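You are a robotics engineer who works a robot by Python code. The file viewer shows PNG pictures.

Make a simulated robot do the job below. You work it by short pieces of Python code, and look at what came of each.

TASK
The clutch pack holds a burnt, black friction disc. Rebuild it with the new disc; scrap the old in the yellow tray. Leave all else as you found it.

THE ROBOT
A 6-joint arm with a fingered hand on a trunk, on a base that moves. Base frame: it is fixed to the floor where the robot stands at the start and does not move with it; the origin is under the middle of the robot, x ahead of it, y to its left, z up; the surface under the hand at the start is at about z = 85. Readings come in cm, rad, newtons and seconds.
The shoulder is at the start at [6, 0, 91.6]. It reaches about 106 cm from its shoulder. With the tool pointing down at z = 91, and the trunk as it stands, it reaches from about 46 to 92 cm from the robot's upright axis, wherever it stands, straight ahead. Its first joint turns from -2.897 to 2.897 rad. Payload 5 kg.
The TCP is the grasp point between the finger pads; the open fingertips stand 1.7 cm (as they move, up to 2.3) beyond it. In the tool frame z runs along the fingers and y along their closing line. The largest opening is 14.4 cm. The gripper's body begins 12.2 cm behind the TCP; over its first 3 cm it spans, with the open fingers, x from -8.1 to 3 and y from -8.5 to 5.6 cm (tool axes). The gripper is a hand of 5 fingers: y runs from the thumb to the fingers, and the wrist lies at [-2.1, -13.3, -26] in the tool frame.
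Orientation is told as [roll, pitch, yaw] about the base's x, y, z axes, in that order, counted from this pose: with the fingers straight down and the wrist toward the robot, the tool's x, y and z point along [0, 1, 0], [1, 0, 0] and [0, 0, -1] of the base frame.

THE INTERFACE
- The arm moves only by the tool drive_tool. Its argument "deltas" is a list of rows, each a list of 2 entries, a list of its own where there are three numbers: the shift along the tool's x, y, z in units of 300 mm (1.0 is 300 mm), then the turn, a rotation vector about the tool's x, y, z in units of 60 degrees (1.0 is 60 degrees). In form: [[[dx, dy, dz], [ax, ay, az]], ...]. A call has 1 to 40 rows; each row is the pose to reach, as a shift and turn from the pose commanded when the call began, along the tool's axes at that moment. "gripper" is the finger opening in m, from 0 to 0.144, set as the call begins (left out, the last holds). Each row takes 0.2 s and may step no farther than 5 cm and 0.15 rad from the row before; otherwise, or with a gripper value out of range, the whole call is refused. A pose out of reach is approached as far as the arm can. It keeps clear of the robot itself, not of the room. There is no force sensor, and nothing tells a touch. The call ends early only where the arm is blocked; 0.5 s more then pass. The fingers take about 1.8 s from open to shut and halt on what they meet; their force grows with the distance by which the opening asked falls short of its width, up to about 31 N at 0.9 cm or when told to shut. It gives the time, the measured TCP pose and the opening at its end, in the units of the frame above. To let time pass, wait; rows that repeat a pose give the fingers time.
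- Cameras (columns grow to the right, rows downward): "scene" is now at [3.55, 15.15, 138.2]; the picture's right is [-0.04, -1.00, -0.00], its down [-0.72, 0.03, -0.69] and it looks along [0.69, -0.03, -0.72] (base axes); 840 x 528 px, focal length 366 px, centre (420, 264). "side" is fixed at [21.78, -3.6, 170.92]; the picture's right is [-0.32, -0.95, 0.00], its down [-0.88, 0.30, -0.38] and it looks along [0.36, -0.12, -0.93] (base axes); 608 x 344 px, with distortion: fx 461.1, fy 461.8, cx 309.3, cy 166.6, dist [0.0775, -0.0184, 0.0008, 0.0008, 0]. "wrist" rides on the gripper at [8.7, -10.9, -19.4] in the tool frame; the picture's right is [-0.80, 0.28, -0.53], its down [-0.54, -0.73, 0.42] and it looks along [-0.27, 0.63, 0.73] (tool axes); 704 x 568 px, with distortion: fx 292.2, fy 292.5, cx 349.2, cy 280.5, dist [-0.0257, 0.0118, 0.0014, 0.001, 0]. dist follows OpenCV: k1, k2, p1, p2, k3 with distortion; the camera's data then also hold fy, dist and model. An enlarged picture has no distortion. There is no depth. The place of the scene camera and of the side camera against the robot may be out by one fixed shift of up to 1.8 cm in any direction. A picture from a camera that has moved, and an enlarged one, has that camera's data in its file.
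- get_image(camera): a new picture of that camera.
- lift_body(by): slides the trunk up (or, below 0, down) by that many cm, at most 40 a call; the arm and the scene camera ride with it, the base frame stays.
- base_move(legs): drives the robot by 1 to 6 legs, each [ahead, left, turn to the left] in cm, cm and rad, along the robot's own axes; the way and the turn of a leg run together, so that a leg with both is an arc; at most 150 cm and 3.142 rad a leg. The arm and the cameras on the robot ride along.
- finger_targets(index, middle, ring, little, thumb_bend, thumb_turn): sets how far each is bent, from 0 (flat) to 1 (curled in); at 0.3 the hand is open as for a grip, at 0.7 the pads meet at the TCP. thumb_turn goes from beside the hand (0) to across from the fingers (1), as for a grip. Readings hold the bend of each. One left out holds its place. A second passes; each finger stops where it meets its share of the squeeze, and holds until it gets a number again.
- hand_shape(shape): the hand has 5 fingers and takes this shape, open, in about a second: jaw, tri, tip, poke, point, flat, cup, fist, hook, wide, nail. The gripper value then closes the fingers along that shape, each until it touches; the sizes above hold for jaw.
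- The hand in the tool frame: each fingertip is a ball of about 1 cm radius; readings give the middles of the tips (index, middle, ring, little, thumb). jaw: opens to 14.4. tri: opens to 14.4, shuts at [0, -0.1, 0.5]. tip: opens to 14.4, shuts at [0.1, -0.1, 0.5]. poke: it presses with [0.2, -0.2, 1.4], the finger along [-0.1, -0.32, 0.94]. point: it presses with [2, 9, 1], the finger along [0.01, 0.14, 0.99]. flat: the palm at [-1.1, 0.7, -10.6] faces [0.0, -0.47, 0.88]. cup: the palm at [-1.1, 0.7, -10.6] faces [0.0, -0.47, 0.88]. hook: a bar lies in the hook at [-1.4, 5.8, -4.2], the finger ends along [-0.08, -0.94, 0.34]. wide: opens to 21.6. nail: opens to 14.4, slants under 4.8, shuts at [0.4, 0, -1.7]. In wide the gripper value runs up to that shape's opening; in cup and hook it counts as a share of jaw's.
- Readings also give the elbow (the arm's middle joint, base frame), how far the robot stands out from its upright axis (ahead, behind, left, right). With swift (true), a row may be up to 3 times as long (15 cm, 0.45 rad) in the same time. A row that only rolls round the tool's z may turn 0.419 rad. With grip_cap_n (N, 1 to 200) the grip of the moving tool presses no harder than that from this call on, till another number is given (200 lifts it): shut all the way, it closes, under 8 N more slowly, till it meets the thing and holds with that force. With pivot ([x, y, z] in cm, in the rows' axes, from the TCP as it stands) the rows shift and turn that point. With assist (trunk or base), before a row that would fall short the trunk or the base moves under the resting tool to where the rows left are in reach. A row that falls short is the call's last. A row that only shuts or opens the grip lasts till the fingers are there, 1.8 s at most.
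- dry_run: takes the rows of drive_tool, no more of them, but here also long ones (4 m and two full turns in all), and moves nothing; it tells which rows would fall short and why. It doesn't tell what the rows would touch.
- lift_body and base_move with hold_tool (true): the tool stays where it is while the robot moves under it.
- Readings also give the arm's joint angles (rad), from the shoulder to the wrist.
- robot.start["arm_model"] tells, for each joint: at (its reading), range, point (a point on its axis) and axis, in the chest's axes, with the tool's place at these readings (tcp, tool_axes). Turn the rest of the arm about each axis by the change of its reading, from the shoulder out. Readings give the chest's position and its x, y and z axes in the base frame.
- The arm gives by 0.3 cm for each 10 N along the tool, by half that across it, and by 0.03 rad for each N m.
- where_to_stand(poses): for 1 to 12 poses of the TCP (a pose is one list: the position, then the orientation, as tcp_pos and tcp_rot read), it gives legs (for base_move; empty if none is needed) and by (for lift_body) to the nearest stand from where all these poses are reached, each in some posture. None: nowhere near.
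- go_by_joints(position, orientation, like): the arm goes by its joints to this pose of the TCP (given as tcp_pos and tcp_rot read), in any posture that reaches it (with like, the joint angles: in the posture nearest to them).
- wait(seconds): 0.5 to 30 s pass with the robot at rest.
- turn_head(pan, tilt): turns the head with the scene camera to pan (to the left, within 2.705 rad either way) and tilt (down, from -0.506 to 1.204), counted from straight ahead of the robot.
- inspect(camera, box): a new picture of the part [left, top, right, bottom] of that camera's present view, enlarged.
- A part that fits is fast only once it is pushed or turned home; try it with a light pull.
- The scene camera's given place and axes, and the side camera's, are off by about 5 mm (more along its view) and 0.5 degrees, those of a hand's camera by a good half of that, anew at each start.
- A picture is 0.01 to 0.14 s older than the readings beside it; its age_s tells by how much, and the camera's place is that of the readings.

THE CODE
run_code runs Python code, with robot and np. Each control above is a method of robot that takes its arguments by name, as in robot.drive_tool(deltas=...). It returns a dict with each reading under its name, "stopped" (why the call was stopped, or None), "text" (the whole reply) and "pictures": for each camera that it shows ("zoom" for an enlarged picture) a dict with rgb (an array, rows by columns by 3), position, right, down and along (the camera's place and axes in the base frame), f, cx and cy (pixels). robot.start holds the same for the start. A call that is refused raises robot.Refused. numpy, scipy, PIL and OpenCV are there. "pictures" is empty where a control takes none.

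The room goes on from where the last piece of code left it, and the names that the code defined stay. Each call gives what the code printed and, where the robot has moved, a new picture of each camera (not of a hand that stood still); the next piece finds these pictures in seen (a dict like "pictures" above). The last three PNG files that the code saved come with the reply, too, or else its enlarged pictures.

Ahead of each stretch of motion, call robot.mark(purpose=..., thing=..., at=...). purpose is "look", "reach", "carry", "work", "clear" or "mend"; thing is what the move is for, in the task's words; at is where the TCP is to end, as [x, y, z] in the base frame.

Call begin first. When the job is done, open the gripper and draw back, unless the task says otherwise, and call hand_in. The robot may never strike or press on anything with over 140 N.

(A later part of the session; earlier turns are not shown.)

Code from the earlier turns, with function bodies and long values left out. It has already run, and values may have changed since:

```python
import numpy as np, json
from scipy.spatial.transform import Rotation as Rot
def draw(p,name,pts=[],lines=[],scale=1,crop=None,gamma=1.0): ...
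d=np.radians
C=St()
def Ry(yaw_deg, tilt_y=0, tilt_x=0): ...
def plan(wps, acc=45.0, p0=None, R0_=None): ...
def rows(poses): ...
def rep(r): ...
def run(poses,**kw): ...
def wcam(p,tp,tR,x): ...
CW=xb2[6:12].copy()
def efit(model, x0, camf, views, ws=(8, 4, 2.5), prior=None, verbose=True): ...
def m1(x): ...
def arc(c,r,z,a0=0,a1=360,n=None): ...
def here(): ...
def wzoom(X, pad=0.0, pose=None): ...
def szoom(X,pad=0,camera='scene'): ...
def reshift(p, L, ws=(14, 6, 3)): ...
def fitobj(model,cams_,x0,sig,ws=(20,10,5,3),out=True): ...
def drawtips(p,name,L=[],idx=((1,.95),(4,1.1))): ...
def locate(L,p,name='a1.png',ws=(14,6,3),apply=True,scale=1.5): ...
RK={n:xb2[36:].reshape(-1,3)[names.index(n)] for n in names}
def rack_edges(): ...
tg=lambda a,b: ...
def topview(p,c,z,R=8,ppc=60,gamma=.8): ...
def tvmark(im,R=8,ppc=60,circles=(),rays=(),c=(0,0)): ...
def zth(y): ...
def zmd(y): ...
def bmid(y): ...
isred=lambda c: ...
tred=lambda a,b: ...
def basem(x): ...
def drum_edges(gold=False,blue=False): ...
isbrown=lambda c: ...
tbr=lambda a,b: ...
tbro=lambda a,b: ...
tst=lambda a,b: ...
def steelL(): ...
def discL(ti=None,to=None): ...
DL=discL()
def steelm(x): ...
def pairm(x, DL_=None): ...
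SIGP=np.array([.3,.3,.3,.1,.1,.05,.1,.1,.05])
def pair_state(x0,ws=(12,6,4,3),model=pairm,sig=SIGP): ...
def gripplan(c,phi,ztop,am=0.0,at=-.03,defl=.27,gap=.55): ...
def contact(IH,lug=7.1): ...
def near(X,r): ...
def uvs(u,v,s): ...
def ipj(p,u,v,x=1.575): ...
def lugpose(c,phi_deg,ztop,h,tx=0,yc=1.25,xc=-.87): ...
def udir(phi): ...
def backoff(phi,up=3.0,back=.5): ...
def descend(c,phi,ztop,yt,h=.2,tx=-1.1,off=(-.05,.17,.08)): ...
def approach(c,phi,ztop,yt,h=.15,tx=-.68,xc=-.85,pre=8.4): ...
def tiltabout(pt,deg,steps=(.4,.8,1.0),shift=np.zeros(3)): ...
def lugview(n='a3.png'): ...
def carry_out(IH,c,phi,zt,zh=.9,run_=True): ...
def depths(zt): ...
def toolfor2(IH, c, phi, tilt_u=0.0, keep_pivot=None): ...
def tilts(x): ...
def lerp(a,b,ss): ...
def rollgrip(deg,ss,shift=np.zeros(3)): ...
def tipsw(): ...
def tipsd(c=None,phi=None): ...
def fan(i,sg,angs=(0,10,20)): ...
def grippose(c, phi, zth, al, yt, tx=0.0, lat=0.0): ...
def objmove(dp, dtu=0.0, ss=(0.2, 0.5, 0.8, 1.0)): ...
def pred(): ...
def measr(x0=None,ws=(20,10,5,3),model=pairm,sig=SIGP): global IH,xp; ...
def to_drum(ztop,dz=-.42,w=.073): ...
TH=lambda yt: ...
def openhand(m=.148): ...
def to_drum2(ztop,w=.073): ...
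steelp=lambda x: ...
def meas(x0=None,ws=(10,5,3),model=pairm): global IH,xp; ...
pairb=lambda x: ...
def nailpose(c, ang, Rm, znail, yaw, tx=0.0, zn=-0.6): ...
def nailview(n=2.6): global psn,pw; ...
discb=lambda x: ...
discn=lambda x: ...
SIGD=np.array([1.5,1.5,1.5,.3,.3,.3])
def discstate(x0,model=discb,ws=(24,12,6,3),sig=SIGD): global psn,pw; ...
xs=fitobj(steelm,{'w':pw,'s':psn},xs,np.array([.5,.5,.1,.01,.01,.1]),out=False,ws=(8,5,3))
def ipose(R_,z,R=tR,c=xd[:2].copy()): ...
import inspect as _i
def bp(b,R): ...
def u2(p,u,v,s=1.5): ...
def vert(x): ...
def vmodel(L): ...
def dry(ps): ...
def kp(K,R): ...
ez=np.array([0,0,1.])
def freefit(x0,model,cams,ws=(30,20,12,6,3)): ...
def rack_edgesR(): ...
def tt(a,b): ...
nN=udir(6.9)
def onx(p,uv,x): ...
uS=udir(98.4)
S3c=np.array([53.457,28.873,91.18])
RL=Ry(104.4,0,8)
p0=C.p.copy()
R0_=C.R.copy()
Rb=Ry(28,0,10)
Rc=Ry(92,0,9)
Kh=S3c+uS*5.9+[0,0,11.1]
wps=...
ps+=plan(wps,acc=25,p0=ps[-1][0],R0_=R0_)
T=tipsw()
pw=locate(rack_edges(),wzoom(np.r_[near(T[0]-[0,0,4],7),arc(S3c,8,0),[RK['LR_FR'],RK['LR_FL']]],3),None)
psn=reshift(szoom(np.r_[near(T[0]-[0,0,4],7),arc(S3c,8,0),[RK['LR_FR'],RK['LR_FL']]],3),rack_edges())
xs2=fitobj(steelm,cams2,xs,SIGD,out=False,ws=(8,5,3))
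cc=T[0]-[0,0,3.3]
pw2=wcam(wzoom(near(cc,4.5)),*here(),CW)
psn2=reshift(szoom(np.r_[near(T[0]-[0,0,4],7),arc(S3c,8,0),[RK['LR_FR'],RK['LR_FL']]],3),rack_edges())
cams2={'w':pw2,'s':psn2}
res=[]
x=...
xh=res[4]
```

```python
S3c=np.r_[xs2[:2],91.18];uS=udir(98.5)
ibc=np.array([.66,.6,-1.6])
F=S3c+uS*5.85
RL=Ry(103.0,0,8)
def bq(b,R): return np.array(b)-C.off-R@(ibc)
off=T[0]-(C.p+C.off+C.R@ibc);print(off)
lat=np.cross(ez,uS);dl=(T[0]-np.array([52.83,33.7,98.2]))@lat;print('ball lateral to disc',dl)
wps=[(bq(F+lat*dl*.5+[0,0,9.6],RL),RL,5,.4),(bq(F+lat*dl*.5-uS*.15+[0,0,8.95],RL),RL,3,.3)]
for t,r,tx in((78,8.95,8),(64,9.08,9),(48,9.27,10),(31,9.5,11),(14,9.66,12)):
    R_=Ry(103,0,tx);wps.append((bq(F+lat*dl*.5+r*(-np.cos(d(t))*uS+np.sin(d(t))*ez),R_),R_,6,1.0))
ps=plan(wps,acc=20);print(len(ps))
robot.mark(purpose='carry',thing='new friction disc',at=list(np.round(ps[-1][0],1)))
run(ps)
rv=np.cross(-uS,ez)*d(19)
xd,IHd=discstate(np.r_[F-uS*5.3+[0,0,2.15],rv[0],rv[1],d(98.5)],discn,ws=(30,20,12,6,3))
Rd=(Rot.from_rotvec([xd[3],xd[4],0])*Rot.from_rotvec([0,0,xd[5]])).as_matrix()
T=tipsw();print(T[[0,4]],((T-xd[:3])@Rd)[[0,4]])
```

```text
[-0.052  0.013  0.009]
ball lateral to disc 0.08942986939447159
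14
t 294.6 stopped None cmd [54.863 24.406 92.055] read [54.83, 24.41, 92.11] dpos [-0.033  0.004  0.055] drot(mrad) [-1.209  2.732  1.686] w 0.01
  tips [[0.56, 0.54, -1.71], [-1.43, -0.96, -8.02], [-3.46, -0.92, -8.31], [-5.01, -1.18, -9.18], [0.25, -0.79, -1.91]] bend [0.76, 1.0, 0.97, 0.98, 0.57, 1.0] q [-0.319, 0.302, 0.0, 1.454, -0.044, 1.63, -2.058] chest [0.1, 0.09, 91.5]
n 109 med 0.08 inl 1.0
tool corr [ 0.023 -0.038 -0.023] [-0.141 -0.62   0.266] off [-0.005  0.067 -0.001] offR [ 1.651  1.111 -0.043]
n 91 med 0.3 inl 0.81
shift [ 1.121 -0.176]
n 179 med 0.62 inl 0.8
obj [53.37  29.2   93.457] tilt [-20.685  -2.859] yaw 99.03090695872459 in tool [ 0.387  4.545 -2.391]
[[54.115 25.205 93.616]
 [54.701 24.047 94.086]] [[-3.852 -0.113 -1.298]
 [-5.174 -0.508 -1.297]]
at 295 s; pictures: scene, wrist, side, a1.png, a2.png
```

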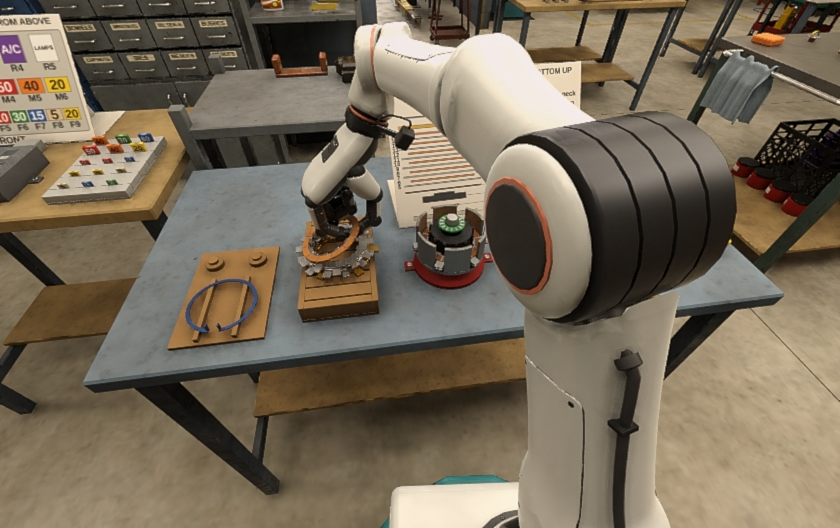

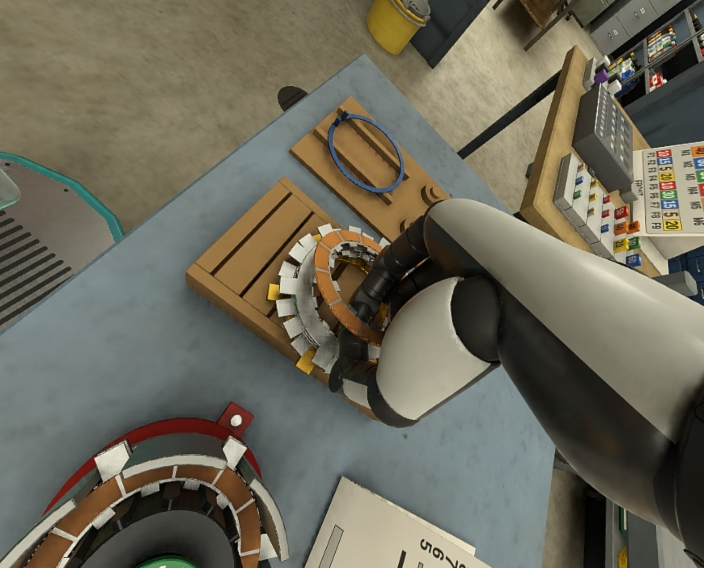

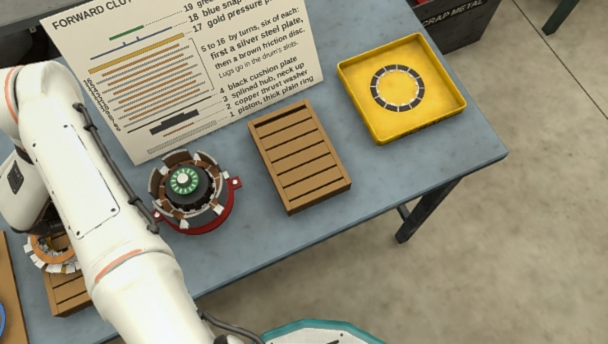

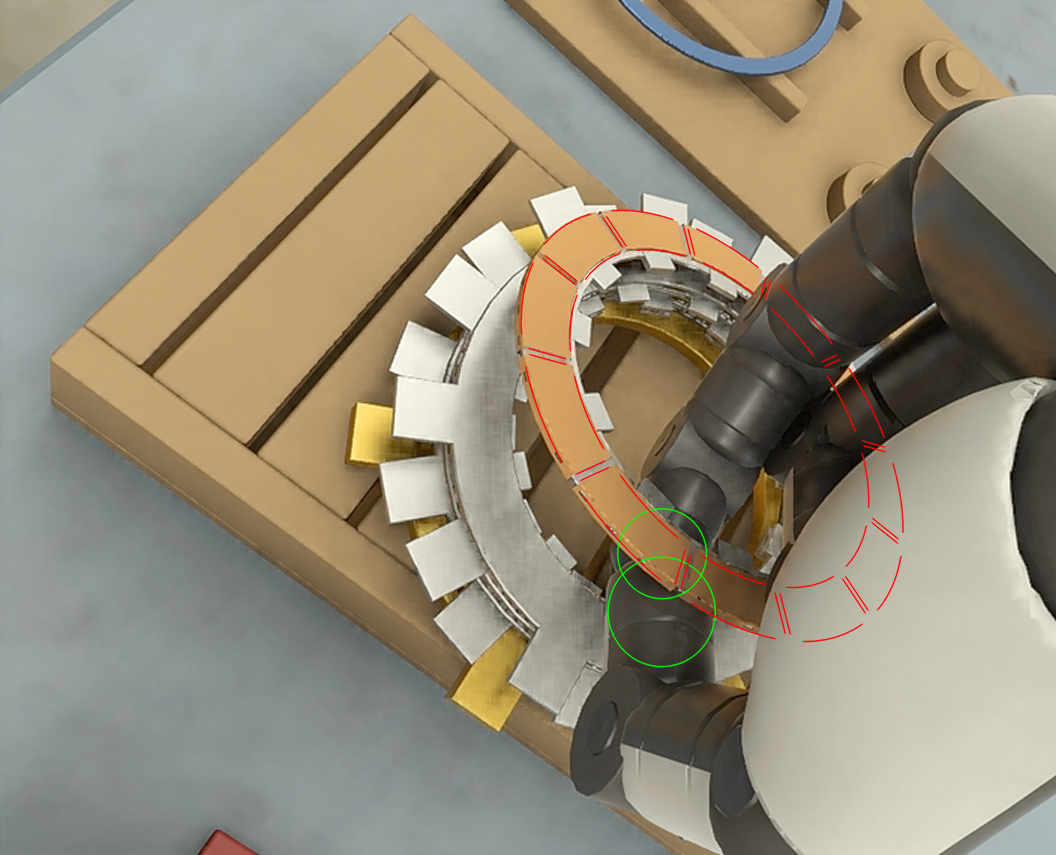

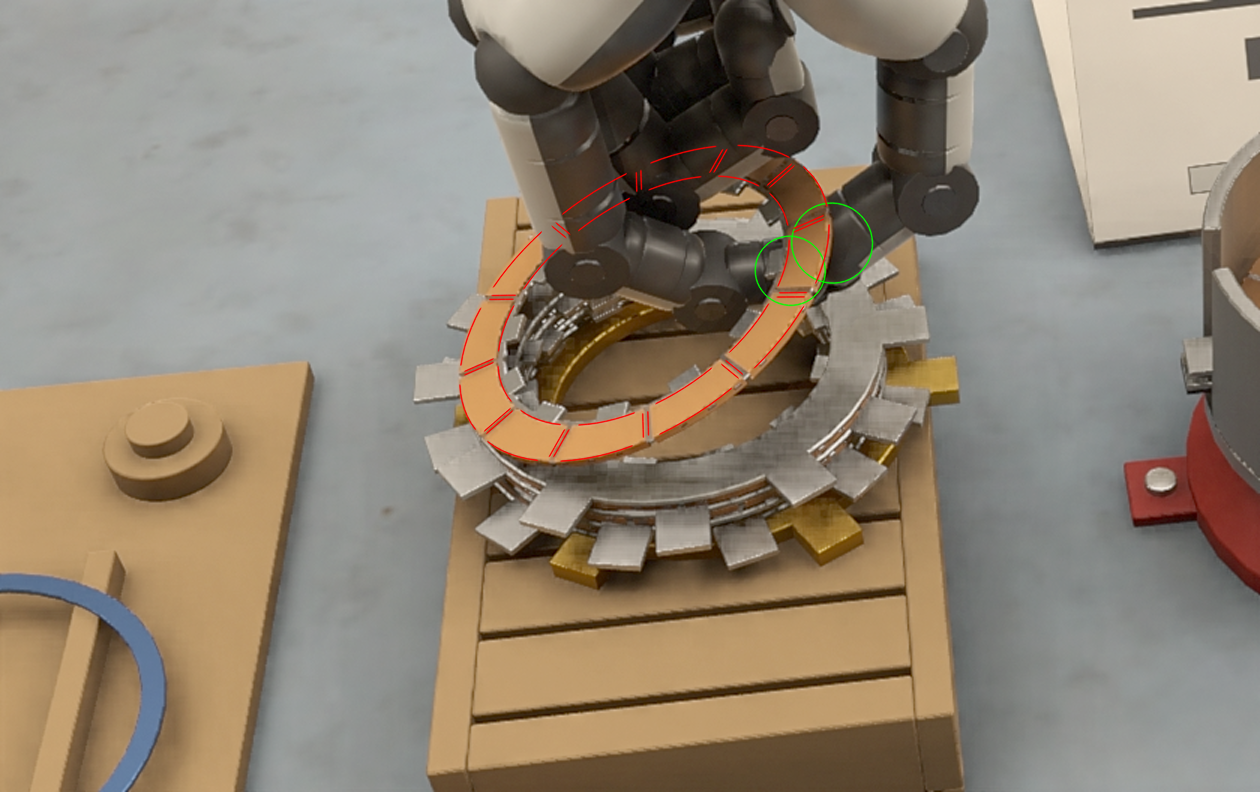

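```python
prev=None
for l in C.log:
    r=l[2]
    if r['shape']!=prev: print(r['t'],r['shape'],r['width'],r['bend'])
    prev=r['shape']
print(C.last['text'][:900])
```

```text
0.9 nail 14.0 [0.32, 0.9, 0.94, 0.92, 0.31, 0.97]
19.7 wide 20.55 [0.17, 0.17, 0.18, 0.07, 0.0, 1.0]
28.3 fingers 18.22 [0.2, 0.26, 0.2, 0.21, 0.25, 0.98]
40.1 jaw 13.91 [0.3, 0.3, 0.29, 0.28, 0.32, 0.98]
41.4 fingers 17.65 [0.18, 0.22, 0.12, 0.19, 0.33, 0.98]
47.5 jaw 12.15 [0.38, 0.37, 0.37, 0.36, 0.35, 0.98]
48.8 fingers 17.21 [0.13, 0.21, 0.14, 0.28, 0.17, 0.98]
61.4 jaw 12.71 [0.36, 0.35, 0.36, 0.37, 0.32, 1.0]
62.8 fingers 16.98 [0.13, 0.22, 0.15, 0.28, 0.32, 0.98]
96.7 jaw 8.45 [0.46, 0.46, 0.46, 0.45, 0.47, 0.99]
98.0 fingers 14.93 [0.18, 0.22, 0.19, 0.18, 0.44, 0.99]
124.6 jaw 8.31 [0.47, 0.47, 0.47, 0.47, 0.47, 1.0]
125.8 fingers 14.15 [0.21, 0.23, 0.19, 0.2, 0.48, 0.99]
151.2 jaw 8.4 [0.47, 0.47, 0.46, 0.47, 0.47, 1.0]
152.5 fingers 14.73 [0.18, 0.22, 0.18, 0.15, 0.44, 0.99]
168.7 jaw 9.19 [0.46, 0.45, 0.46, 0.41, 0.43, 0.99]
170.2 fingers 13.8 [0.2, 0.21, 0.18, 0.17, 0.48, 0.99]
189.1 jaw 7.29 [0.5, 0.5, 0.5, 0.5, 0.5, 1.0]
190.4 fingers 13.5 [0.22, 0.21, 0.21, 0.2, 0.51, 0.99]
210.1 jaw 7.3 [0.5, 0.5, 0.5, 0.5, 0.5, 1.0]
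211.4 fingers 13.62 [0.21, 0.2, 0.19, 0.2, 0.51, 0.99]
229.6 nail 13.23 [0.3, 0.92, 0.94, 0.93, 0.32, 0.97]
283.2 fingers 0.11 [0.75, 1.0, 0.97, 0.98, 0.57, 1.0]
t: 294.6
tcp_pos: [54.83, 24.41, 92.11]
tcp_rot: [0.003, 0.21, 1.8]
width: 0.01
shape: fingers
bend: [0.76, 1.0, 0.97, 0.98, 0.57, 1.0]
fingertips: [[0.56, 0.54, -1.71], [-1.43, -0.96, -8.02], [-3.46, -0.92, -8.31], [-5.01, -1.18, -9.18], [0.25, -0.79, -1.91]]
joint angles: [-0.319, 0.302, 0.0, 1.454, -0.044, 1.63, -2.058]
elbow: [20.06, 4.55, 124.27]
joints allow a turn about the tool's z of: [3.665, -0.698]
trunk travel left (down, up): [-32.5, 26.5]
robot x, y, heading: [-0.13, -0.08, -0.001]
stands out: [64.4, 31.9, 33.3, 31.9]
chest position: [0.1, 0.09, 91.5]
chest axes: [[1.0, 0.0, -0.001], [0.0, 1.0, -0.001], [0.001, 0.001, 1.0]]
head pan, tilt: [-0.038, 0.806]
at 295 s; pictures: none, as the robot has not moved
```

```python
import linecache
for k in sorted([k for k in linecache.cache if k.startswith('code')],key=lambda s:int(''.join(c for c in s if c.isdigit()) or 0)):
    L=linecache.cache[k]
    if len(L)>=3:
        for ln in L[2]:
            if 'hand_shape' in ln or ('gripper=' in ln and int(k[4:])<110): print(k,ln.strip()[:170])
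for i,l in enumerate(C.log):
    if 26<l[2]['t']<42: print(l[2]['t'],l[2]['shape'],l[2]['width'],l[0])
```

```text
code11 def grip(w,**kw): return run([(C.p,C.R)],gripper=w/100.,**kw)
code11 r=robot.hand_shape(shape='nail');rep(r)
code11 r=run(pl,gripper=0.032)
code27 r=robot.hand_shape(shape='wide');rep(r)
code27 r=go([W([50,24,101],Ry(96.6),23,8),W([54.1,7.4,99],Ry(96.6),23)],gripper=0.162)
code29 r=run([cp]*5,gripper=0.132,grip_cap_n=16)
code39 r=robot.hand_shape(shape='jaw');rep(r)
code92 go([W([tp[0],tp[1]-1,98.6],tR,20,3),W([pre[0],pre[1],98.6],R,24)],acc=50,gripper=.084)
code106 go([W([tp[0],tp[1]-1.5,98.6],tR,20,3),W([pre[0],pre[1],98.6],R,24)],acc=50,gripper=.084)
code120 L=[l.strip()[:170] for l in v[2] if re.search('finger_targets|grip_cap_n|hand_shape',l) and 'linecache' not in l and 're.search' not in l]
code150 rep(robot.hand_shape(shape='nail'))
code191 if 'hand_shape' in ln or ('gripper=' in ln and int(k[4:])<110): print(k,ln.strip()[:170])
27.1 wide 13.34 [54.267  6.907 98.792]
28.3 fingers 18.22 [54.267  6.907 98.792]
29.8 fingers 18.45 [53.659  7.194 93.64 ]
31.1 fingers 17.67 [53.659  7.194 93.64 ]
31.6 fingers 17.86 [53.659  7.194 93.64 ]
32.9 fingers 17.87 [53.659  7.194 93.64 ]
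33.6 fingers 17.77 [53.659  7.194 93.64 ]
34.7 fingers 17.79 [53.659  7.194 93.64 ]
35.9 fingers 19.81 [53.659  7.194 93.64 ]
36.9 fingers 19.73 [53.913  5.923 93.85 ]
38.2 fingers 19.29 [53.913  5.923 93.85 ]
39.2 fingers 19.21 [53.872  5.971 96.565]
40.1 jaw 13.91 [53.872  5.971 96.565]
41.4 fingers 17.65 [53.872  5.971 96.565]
at 295 s; pictures: none, as the robot has not moved
```

```python
robot.mark(purpose='clear',thing='new friction disc',at=list(np.round(C.p,1)))
rep(robot.finger_targets(thumb_bend=0.48))
def dreport():
    global Rd,T,FE
    Rd=(Rot.from_rotvec([xd[3],xd[4],0])*Rot.from_rotvec([0,0,xd[5]])).as_matrix()
    n=Rd[:,2];tl=np.arccos(n[2]);u_=np.r_[n[:2],0]/max(np.linalg.norm(n[:2]),1e-9)
    FE=xd[:3]+u_*(5.7*np.cos(tl)-.3*np.sin(tl));c=FE-u_*5.7
    T=tipsw();print(T[[0,4]],((T-xd[:3])@Rd)[[0,4]]);print('tilt %.1f'%np.degrees(tl),'flat centre - S3',(c-S3c)[:2],'along %.2f lat %.2f'%((c-S3c)@uS,(c-S3c)@lat))
xd,IHd=discstate(xd,discn,ws=(30,20,12,6,3));dreport()
```

```text
t 295.9 stopped None cmd [54.863 24.406 92.055] read [54.82, 24.43, 92.13] dpos [-0.043  0.024  0.075] drot(mrad) [-1.209  2.732  1.686] w 2.6
  tips [[0.72, -0.05, -2.01], [-1.28, -1.03, -8.18], [-3.46, -0.92, -8.31], [-5.01, -1.18, -9.18], [-0.9, -3.54, -0.49]] bend [0.78, 1.0, 0.97, 0.98, 0.45, 1.0] q [-0.319, 0.302, 0.0, 1.454, -0.044, 1.63, -2.058] chest [0.09, 0.09, 91.5]
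n 112 med 0.07 inl 0.98
tool corr [-0.014  0.014  0.013] [-0.087 -0.796  0.382] off [-0.02   0.081  0.012] offR [1.705 0.934 0.073]
n 95 med 0.35 inl 0.82
shift [ 1.295 -0.216]
n 169 med 0.41 inl 0.9
obj [53.46  28.905 93.615] tilt [-21.726  -4.413] yaw 102.2217709469826 in tool [ 0.354  4.198 -2.466]
[[54.06  24.681 94.045]
 [56.477 21.413 93.276]] [[-4.103  0.305 -1.21 ]
 [-7.246 -1.372 -3.312]]
tilt 22.2 flat centre - S3 [ 0.058 -0.369] along -0.37 lat -0.00
at 296 s; pictures: scene, wrist, side, a1.png, a2.png
```

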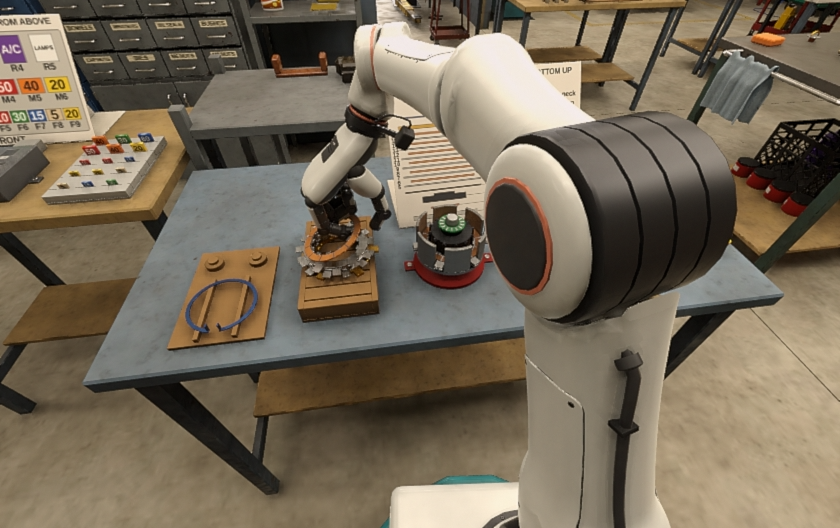

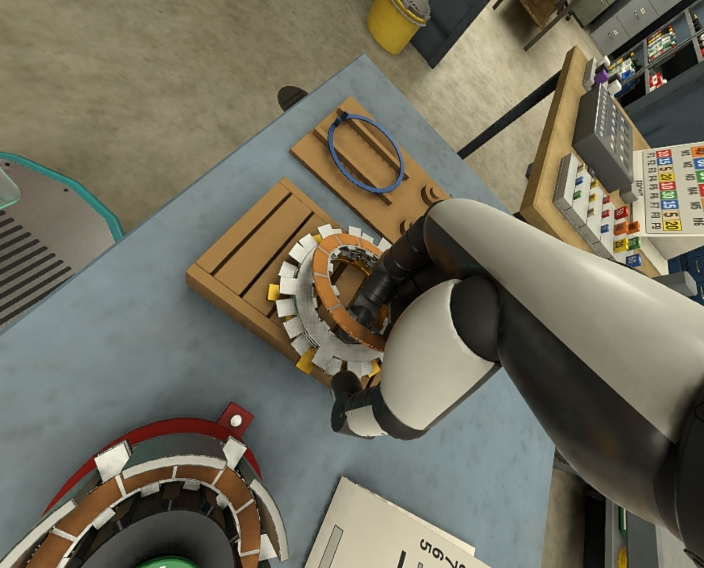

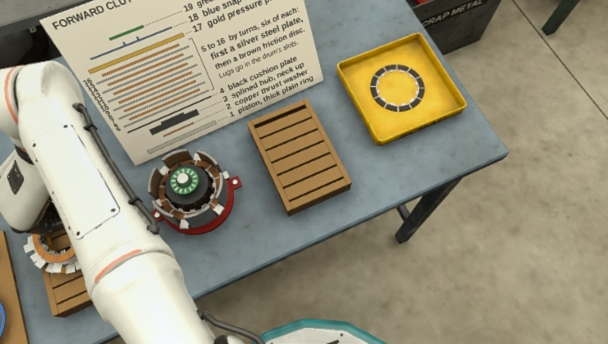

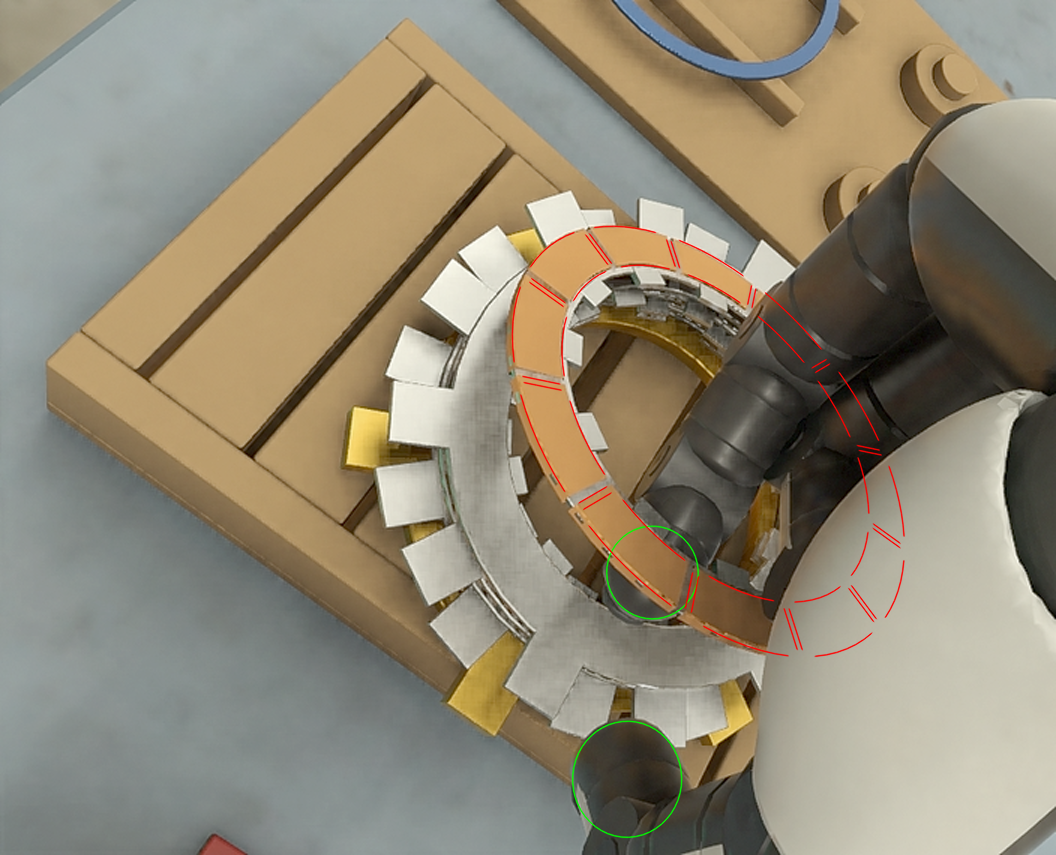

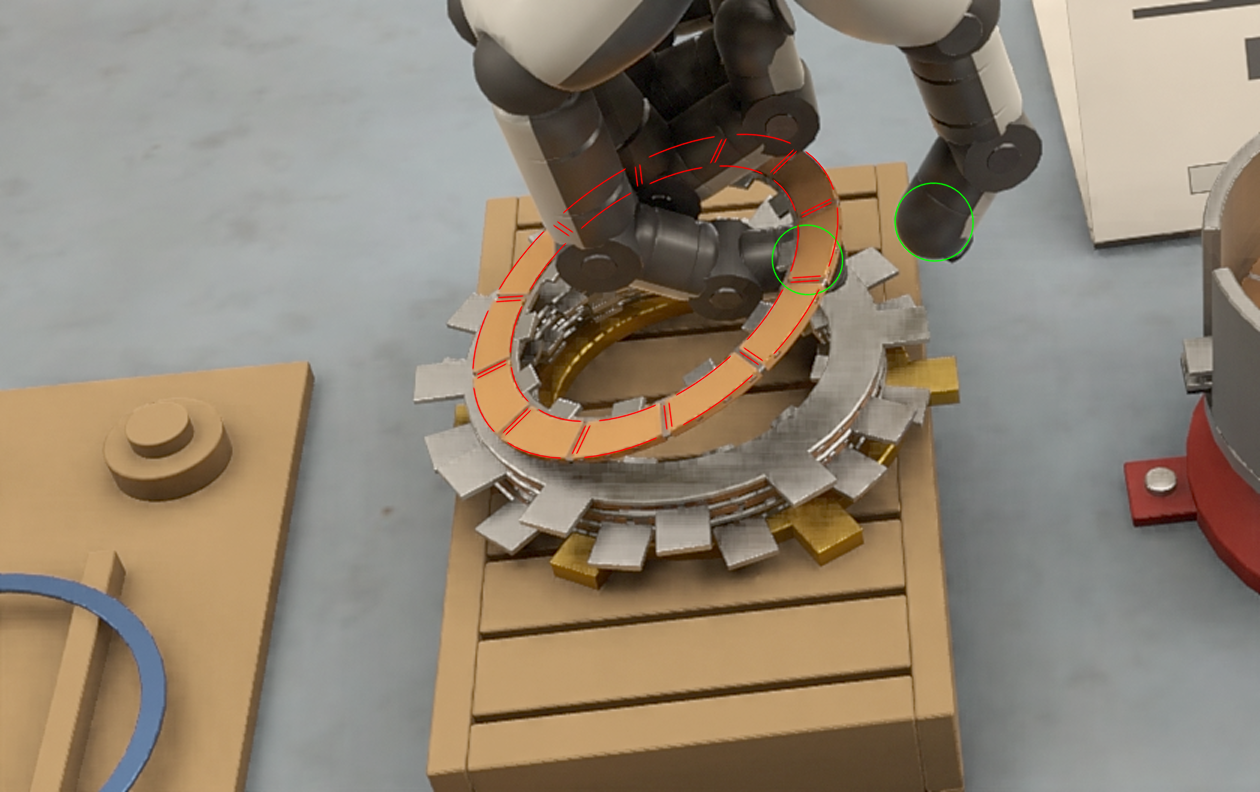

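```python
robot.mark(purpose='clear',thing='new friction disc',at=list(np.round(C.p,1)))
rep(robot.finger_targets(index=0.655))
xd,IHd=discstate(np.r_[S3c[:2],91.5,0,0,d(101)],discn,ws=(30,20,12,6,3));dreport();print((xd[:3]-S3c)@uS,(xd[:3]-S3c)@lat)
```

```text
t 297.2 stopped None cmd [54.863 24.406 92.055] read [54.82, 24.42, 92.13] dpos [-0.043  0.014  0.075] drot(mrad) [-1.209  2.732  1.686] w 3.45
  tips [[0.55, 0.97, -0.93], [-1.41, -0.97, -8.08], [-3.46, -0.92, -8.31], [-5.01, -1.18, -9.18], [-0.96, -3.75, -0.36]] bend [0.74, 1.0, 0.97, 0.98, 0.45, 1.0] q [-0.319, 0.302, 0.0, 1.454, -0.044, 1.63, -2.058] chest [0.09, 0.09, 91.5]
n 108 med 0.07 inl 1.0
tool corr [ 0.003 -0.003 -0.01 ] [-0.068 -0.548  0.365] off [-0.017  0.078  0.002] offR [1.725 1.183 0.055]
n 106 med 0.63 inl 0.88
shift [ 1.786 -0.372]
n 174 med 0.4 inl 0.89
obj [53.217 28.795 91.951] tilt [-2.853  0.27 ] yaw 100.23586760151406 in tool [ 0.617  4.49  -0.837]
[[54.054 25.472 92.768]
 [56.591 21.197 93.181]] [[-3.454 -0.223  0.654]
 [-8.127 -1.956  0.866]]
tilt 2.9 flat centre - S3 [-0.294  0.023] along 0.07 lat 0.29
0.08763231769819595 0.2816520019186135
at 298 s; pictures: scene, wrist, side, a1.png, a2.png
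```

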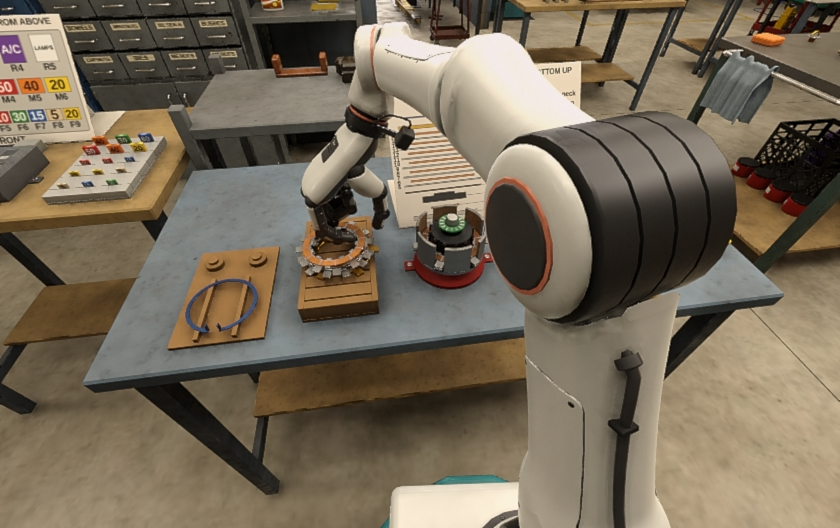

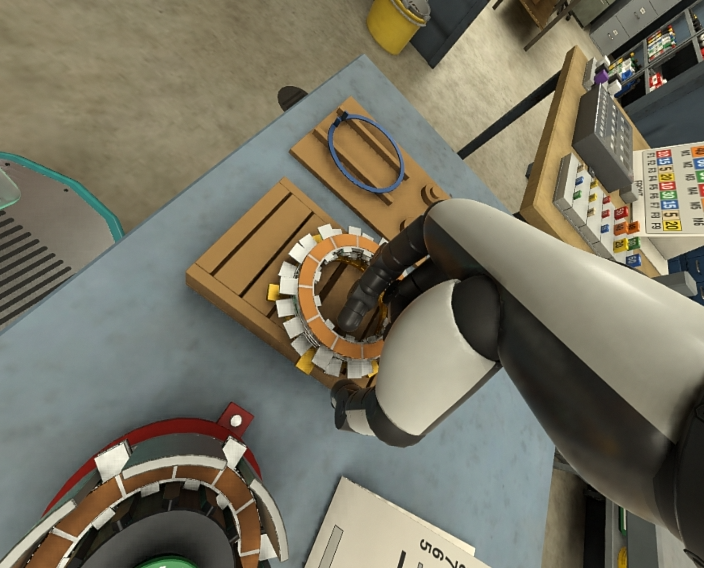

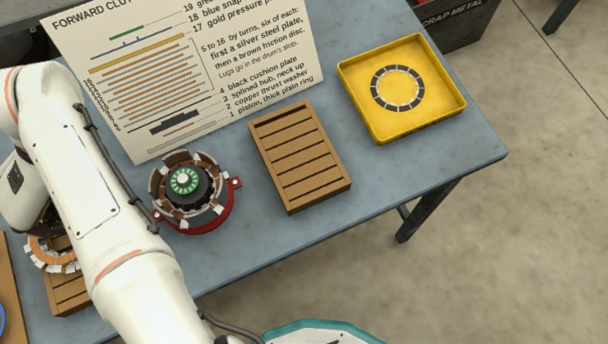

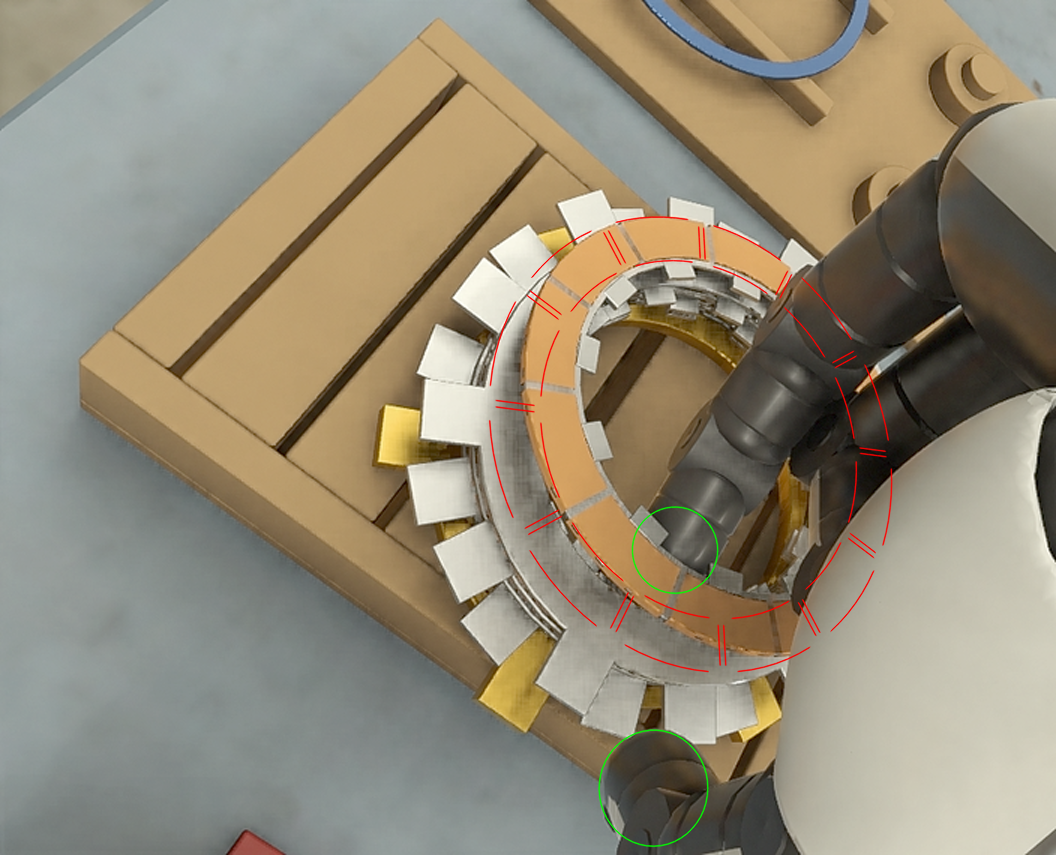

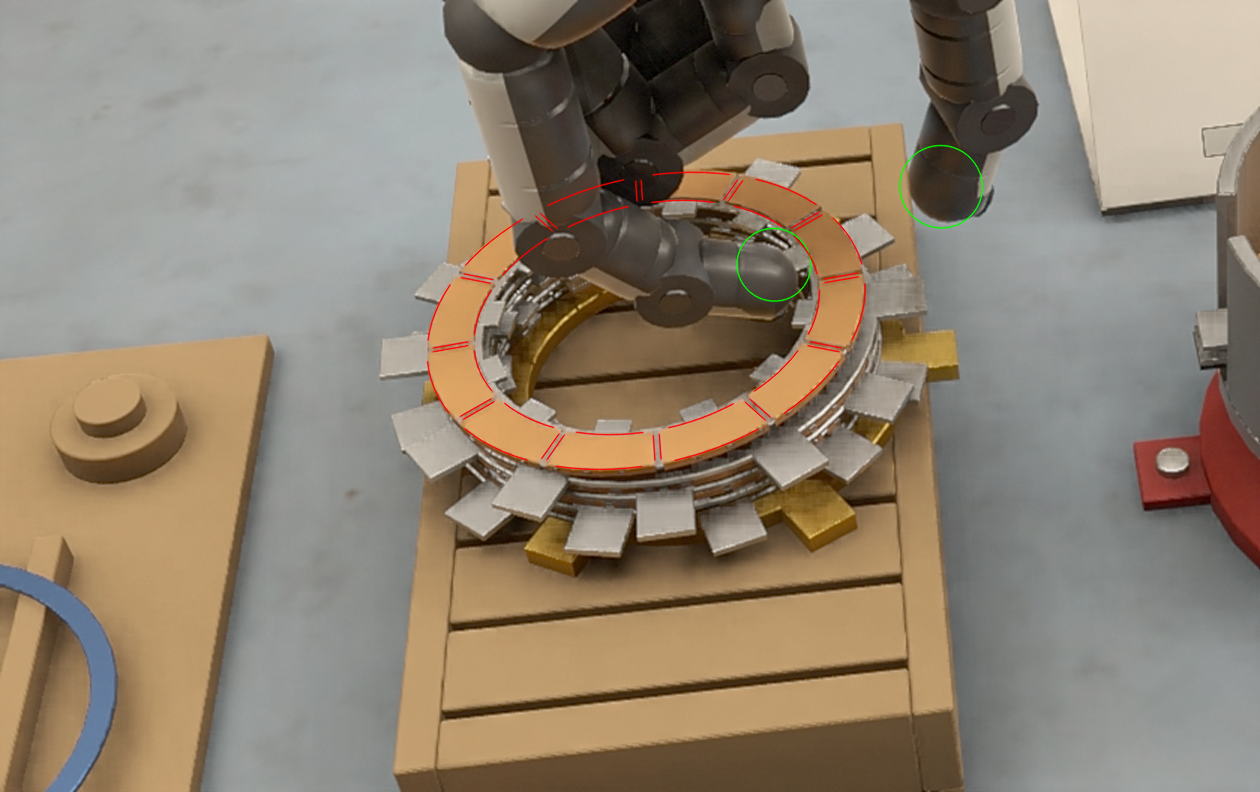

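```python
xd,IHd=discstate(np.r_[S3c[:2],91.55,0,0,d(100)],discn,ws=(20,12,6,3));dreport();print((xd[:3]-S3c)@uS,(xd[:3]-S3c)@lat)
```

```text
n 109 med 0.06 inl 1.0
tool corr [-0.004  0.006 -0.001] [-0.053 -0.504  0.452] off [-0.02   0.084  0.   ] offR [1.739 1.227 0.142]
n 105 med 0.59 inl 0.86
shift [ 1.676 -0.357]
n 258 med 0.66 inl 0.83
obj [53.407 28.813 91.697] tilt [-1.896 -1.063] yaw 99.9551042533588 in tool [ 0.425  4.512 -0.583]
[[54.05  25.478 92.766]
 [56.588 21.203 93.18 ]] [[-3.433 -0.069  0.946]
 [-8.093 -1.834  1.17 ]]
tilt 2.2 flat centre - S3 [-0.093  0.05 ] along 0.06 lat 0.09
0.07793768700913443 0.09052744405832103
at 298 s; pictures: a1.png, a2.png
```

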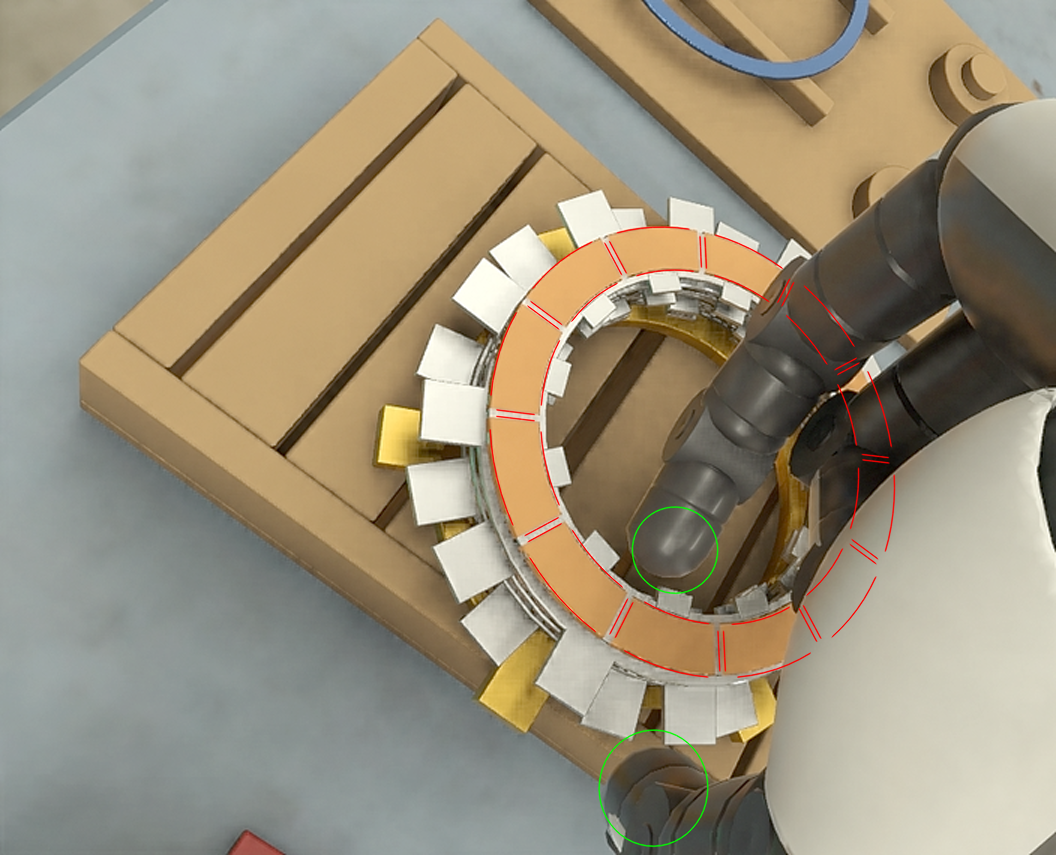

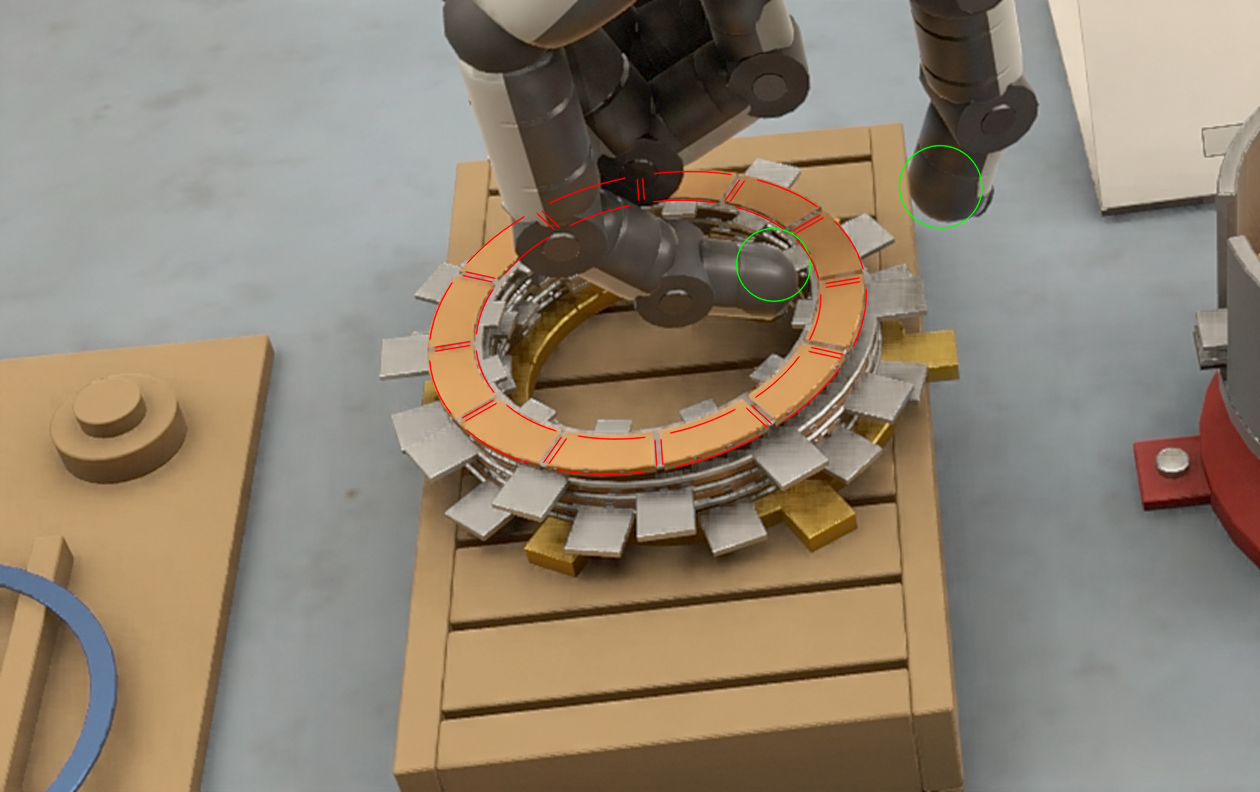

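```python
rep(robot.wait(seconds=0.5))
xd,IHd=discstate(np.r_[S3c[:2],91.5,0,0,d(100)],discn,ws=(12,6,3));dreport()
xs2=fitobj(steelm,{'w':pw,'s':psn},xs2,SIGD,out=False,ws=(8,5,3));print(xs2[:3],np.degrees(xs2[3:]))
print('disc-steel along %.2f lat %.2f'%((xd[:3]-xs2[:3])@uS,(xd[:3]-xs2[:3])@lat),(xd-xs2)[2])
x9=fitobj(pairm,{'w':pw,'s':psn},np.r_[xs2,0,0,0.02],SIGP,out=True,ws=(10,5,3));print(x9[:3],np.degrees(x9[3:6]),x9[6:8],np.degrees(x9[8]))
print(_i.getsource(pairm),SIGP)
```

```text
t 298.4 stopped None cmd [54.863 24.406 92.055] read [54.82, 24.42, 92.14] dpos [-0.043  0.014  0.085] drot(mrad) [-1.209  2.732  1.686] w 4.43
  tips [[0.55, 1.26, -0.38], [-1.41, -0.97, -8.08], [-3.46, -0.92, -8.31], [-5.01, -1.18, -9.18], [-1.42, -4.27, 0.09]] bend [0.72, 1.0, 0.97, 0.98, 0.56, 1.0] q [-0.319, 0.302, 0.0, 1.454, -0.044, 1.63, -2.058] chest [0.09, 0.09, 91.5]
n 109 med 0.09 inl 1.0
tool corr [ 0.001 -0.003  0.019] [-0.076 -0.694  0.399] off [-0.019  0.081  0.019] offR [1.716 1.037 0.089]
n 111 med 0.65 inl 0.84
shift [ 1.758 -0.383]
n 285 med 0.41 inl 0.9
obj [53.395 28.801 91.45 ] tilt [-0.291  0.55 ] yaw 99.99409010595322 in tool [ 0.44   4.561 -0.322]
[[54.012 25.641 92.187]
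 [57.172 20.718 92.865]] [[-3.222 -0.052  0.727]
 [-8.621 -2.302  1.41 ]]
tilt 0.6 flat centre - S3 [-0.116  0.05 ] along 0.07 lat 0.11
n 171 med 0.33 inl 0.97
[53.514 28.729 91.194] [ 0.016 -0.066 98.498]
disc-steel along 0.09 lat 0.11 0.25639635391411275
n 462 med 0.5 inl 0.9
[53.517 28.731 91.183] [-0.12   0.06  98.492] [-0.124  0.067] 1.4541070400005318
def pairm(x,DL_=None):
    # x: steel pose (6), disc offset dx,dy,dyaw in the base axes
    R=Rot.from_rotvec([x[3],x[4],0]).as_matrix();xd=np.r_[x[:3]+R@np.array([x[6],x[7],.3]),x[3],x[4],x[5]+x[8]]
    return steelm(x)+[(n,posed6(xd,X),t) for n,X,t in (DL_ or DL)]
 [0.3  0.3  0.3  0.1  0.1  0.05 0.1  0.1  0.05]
at 298 s; pictures: scene, wrist, side, a1.png, a2.png
```

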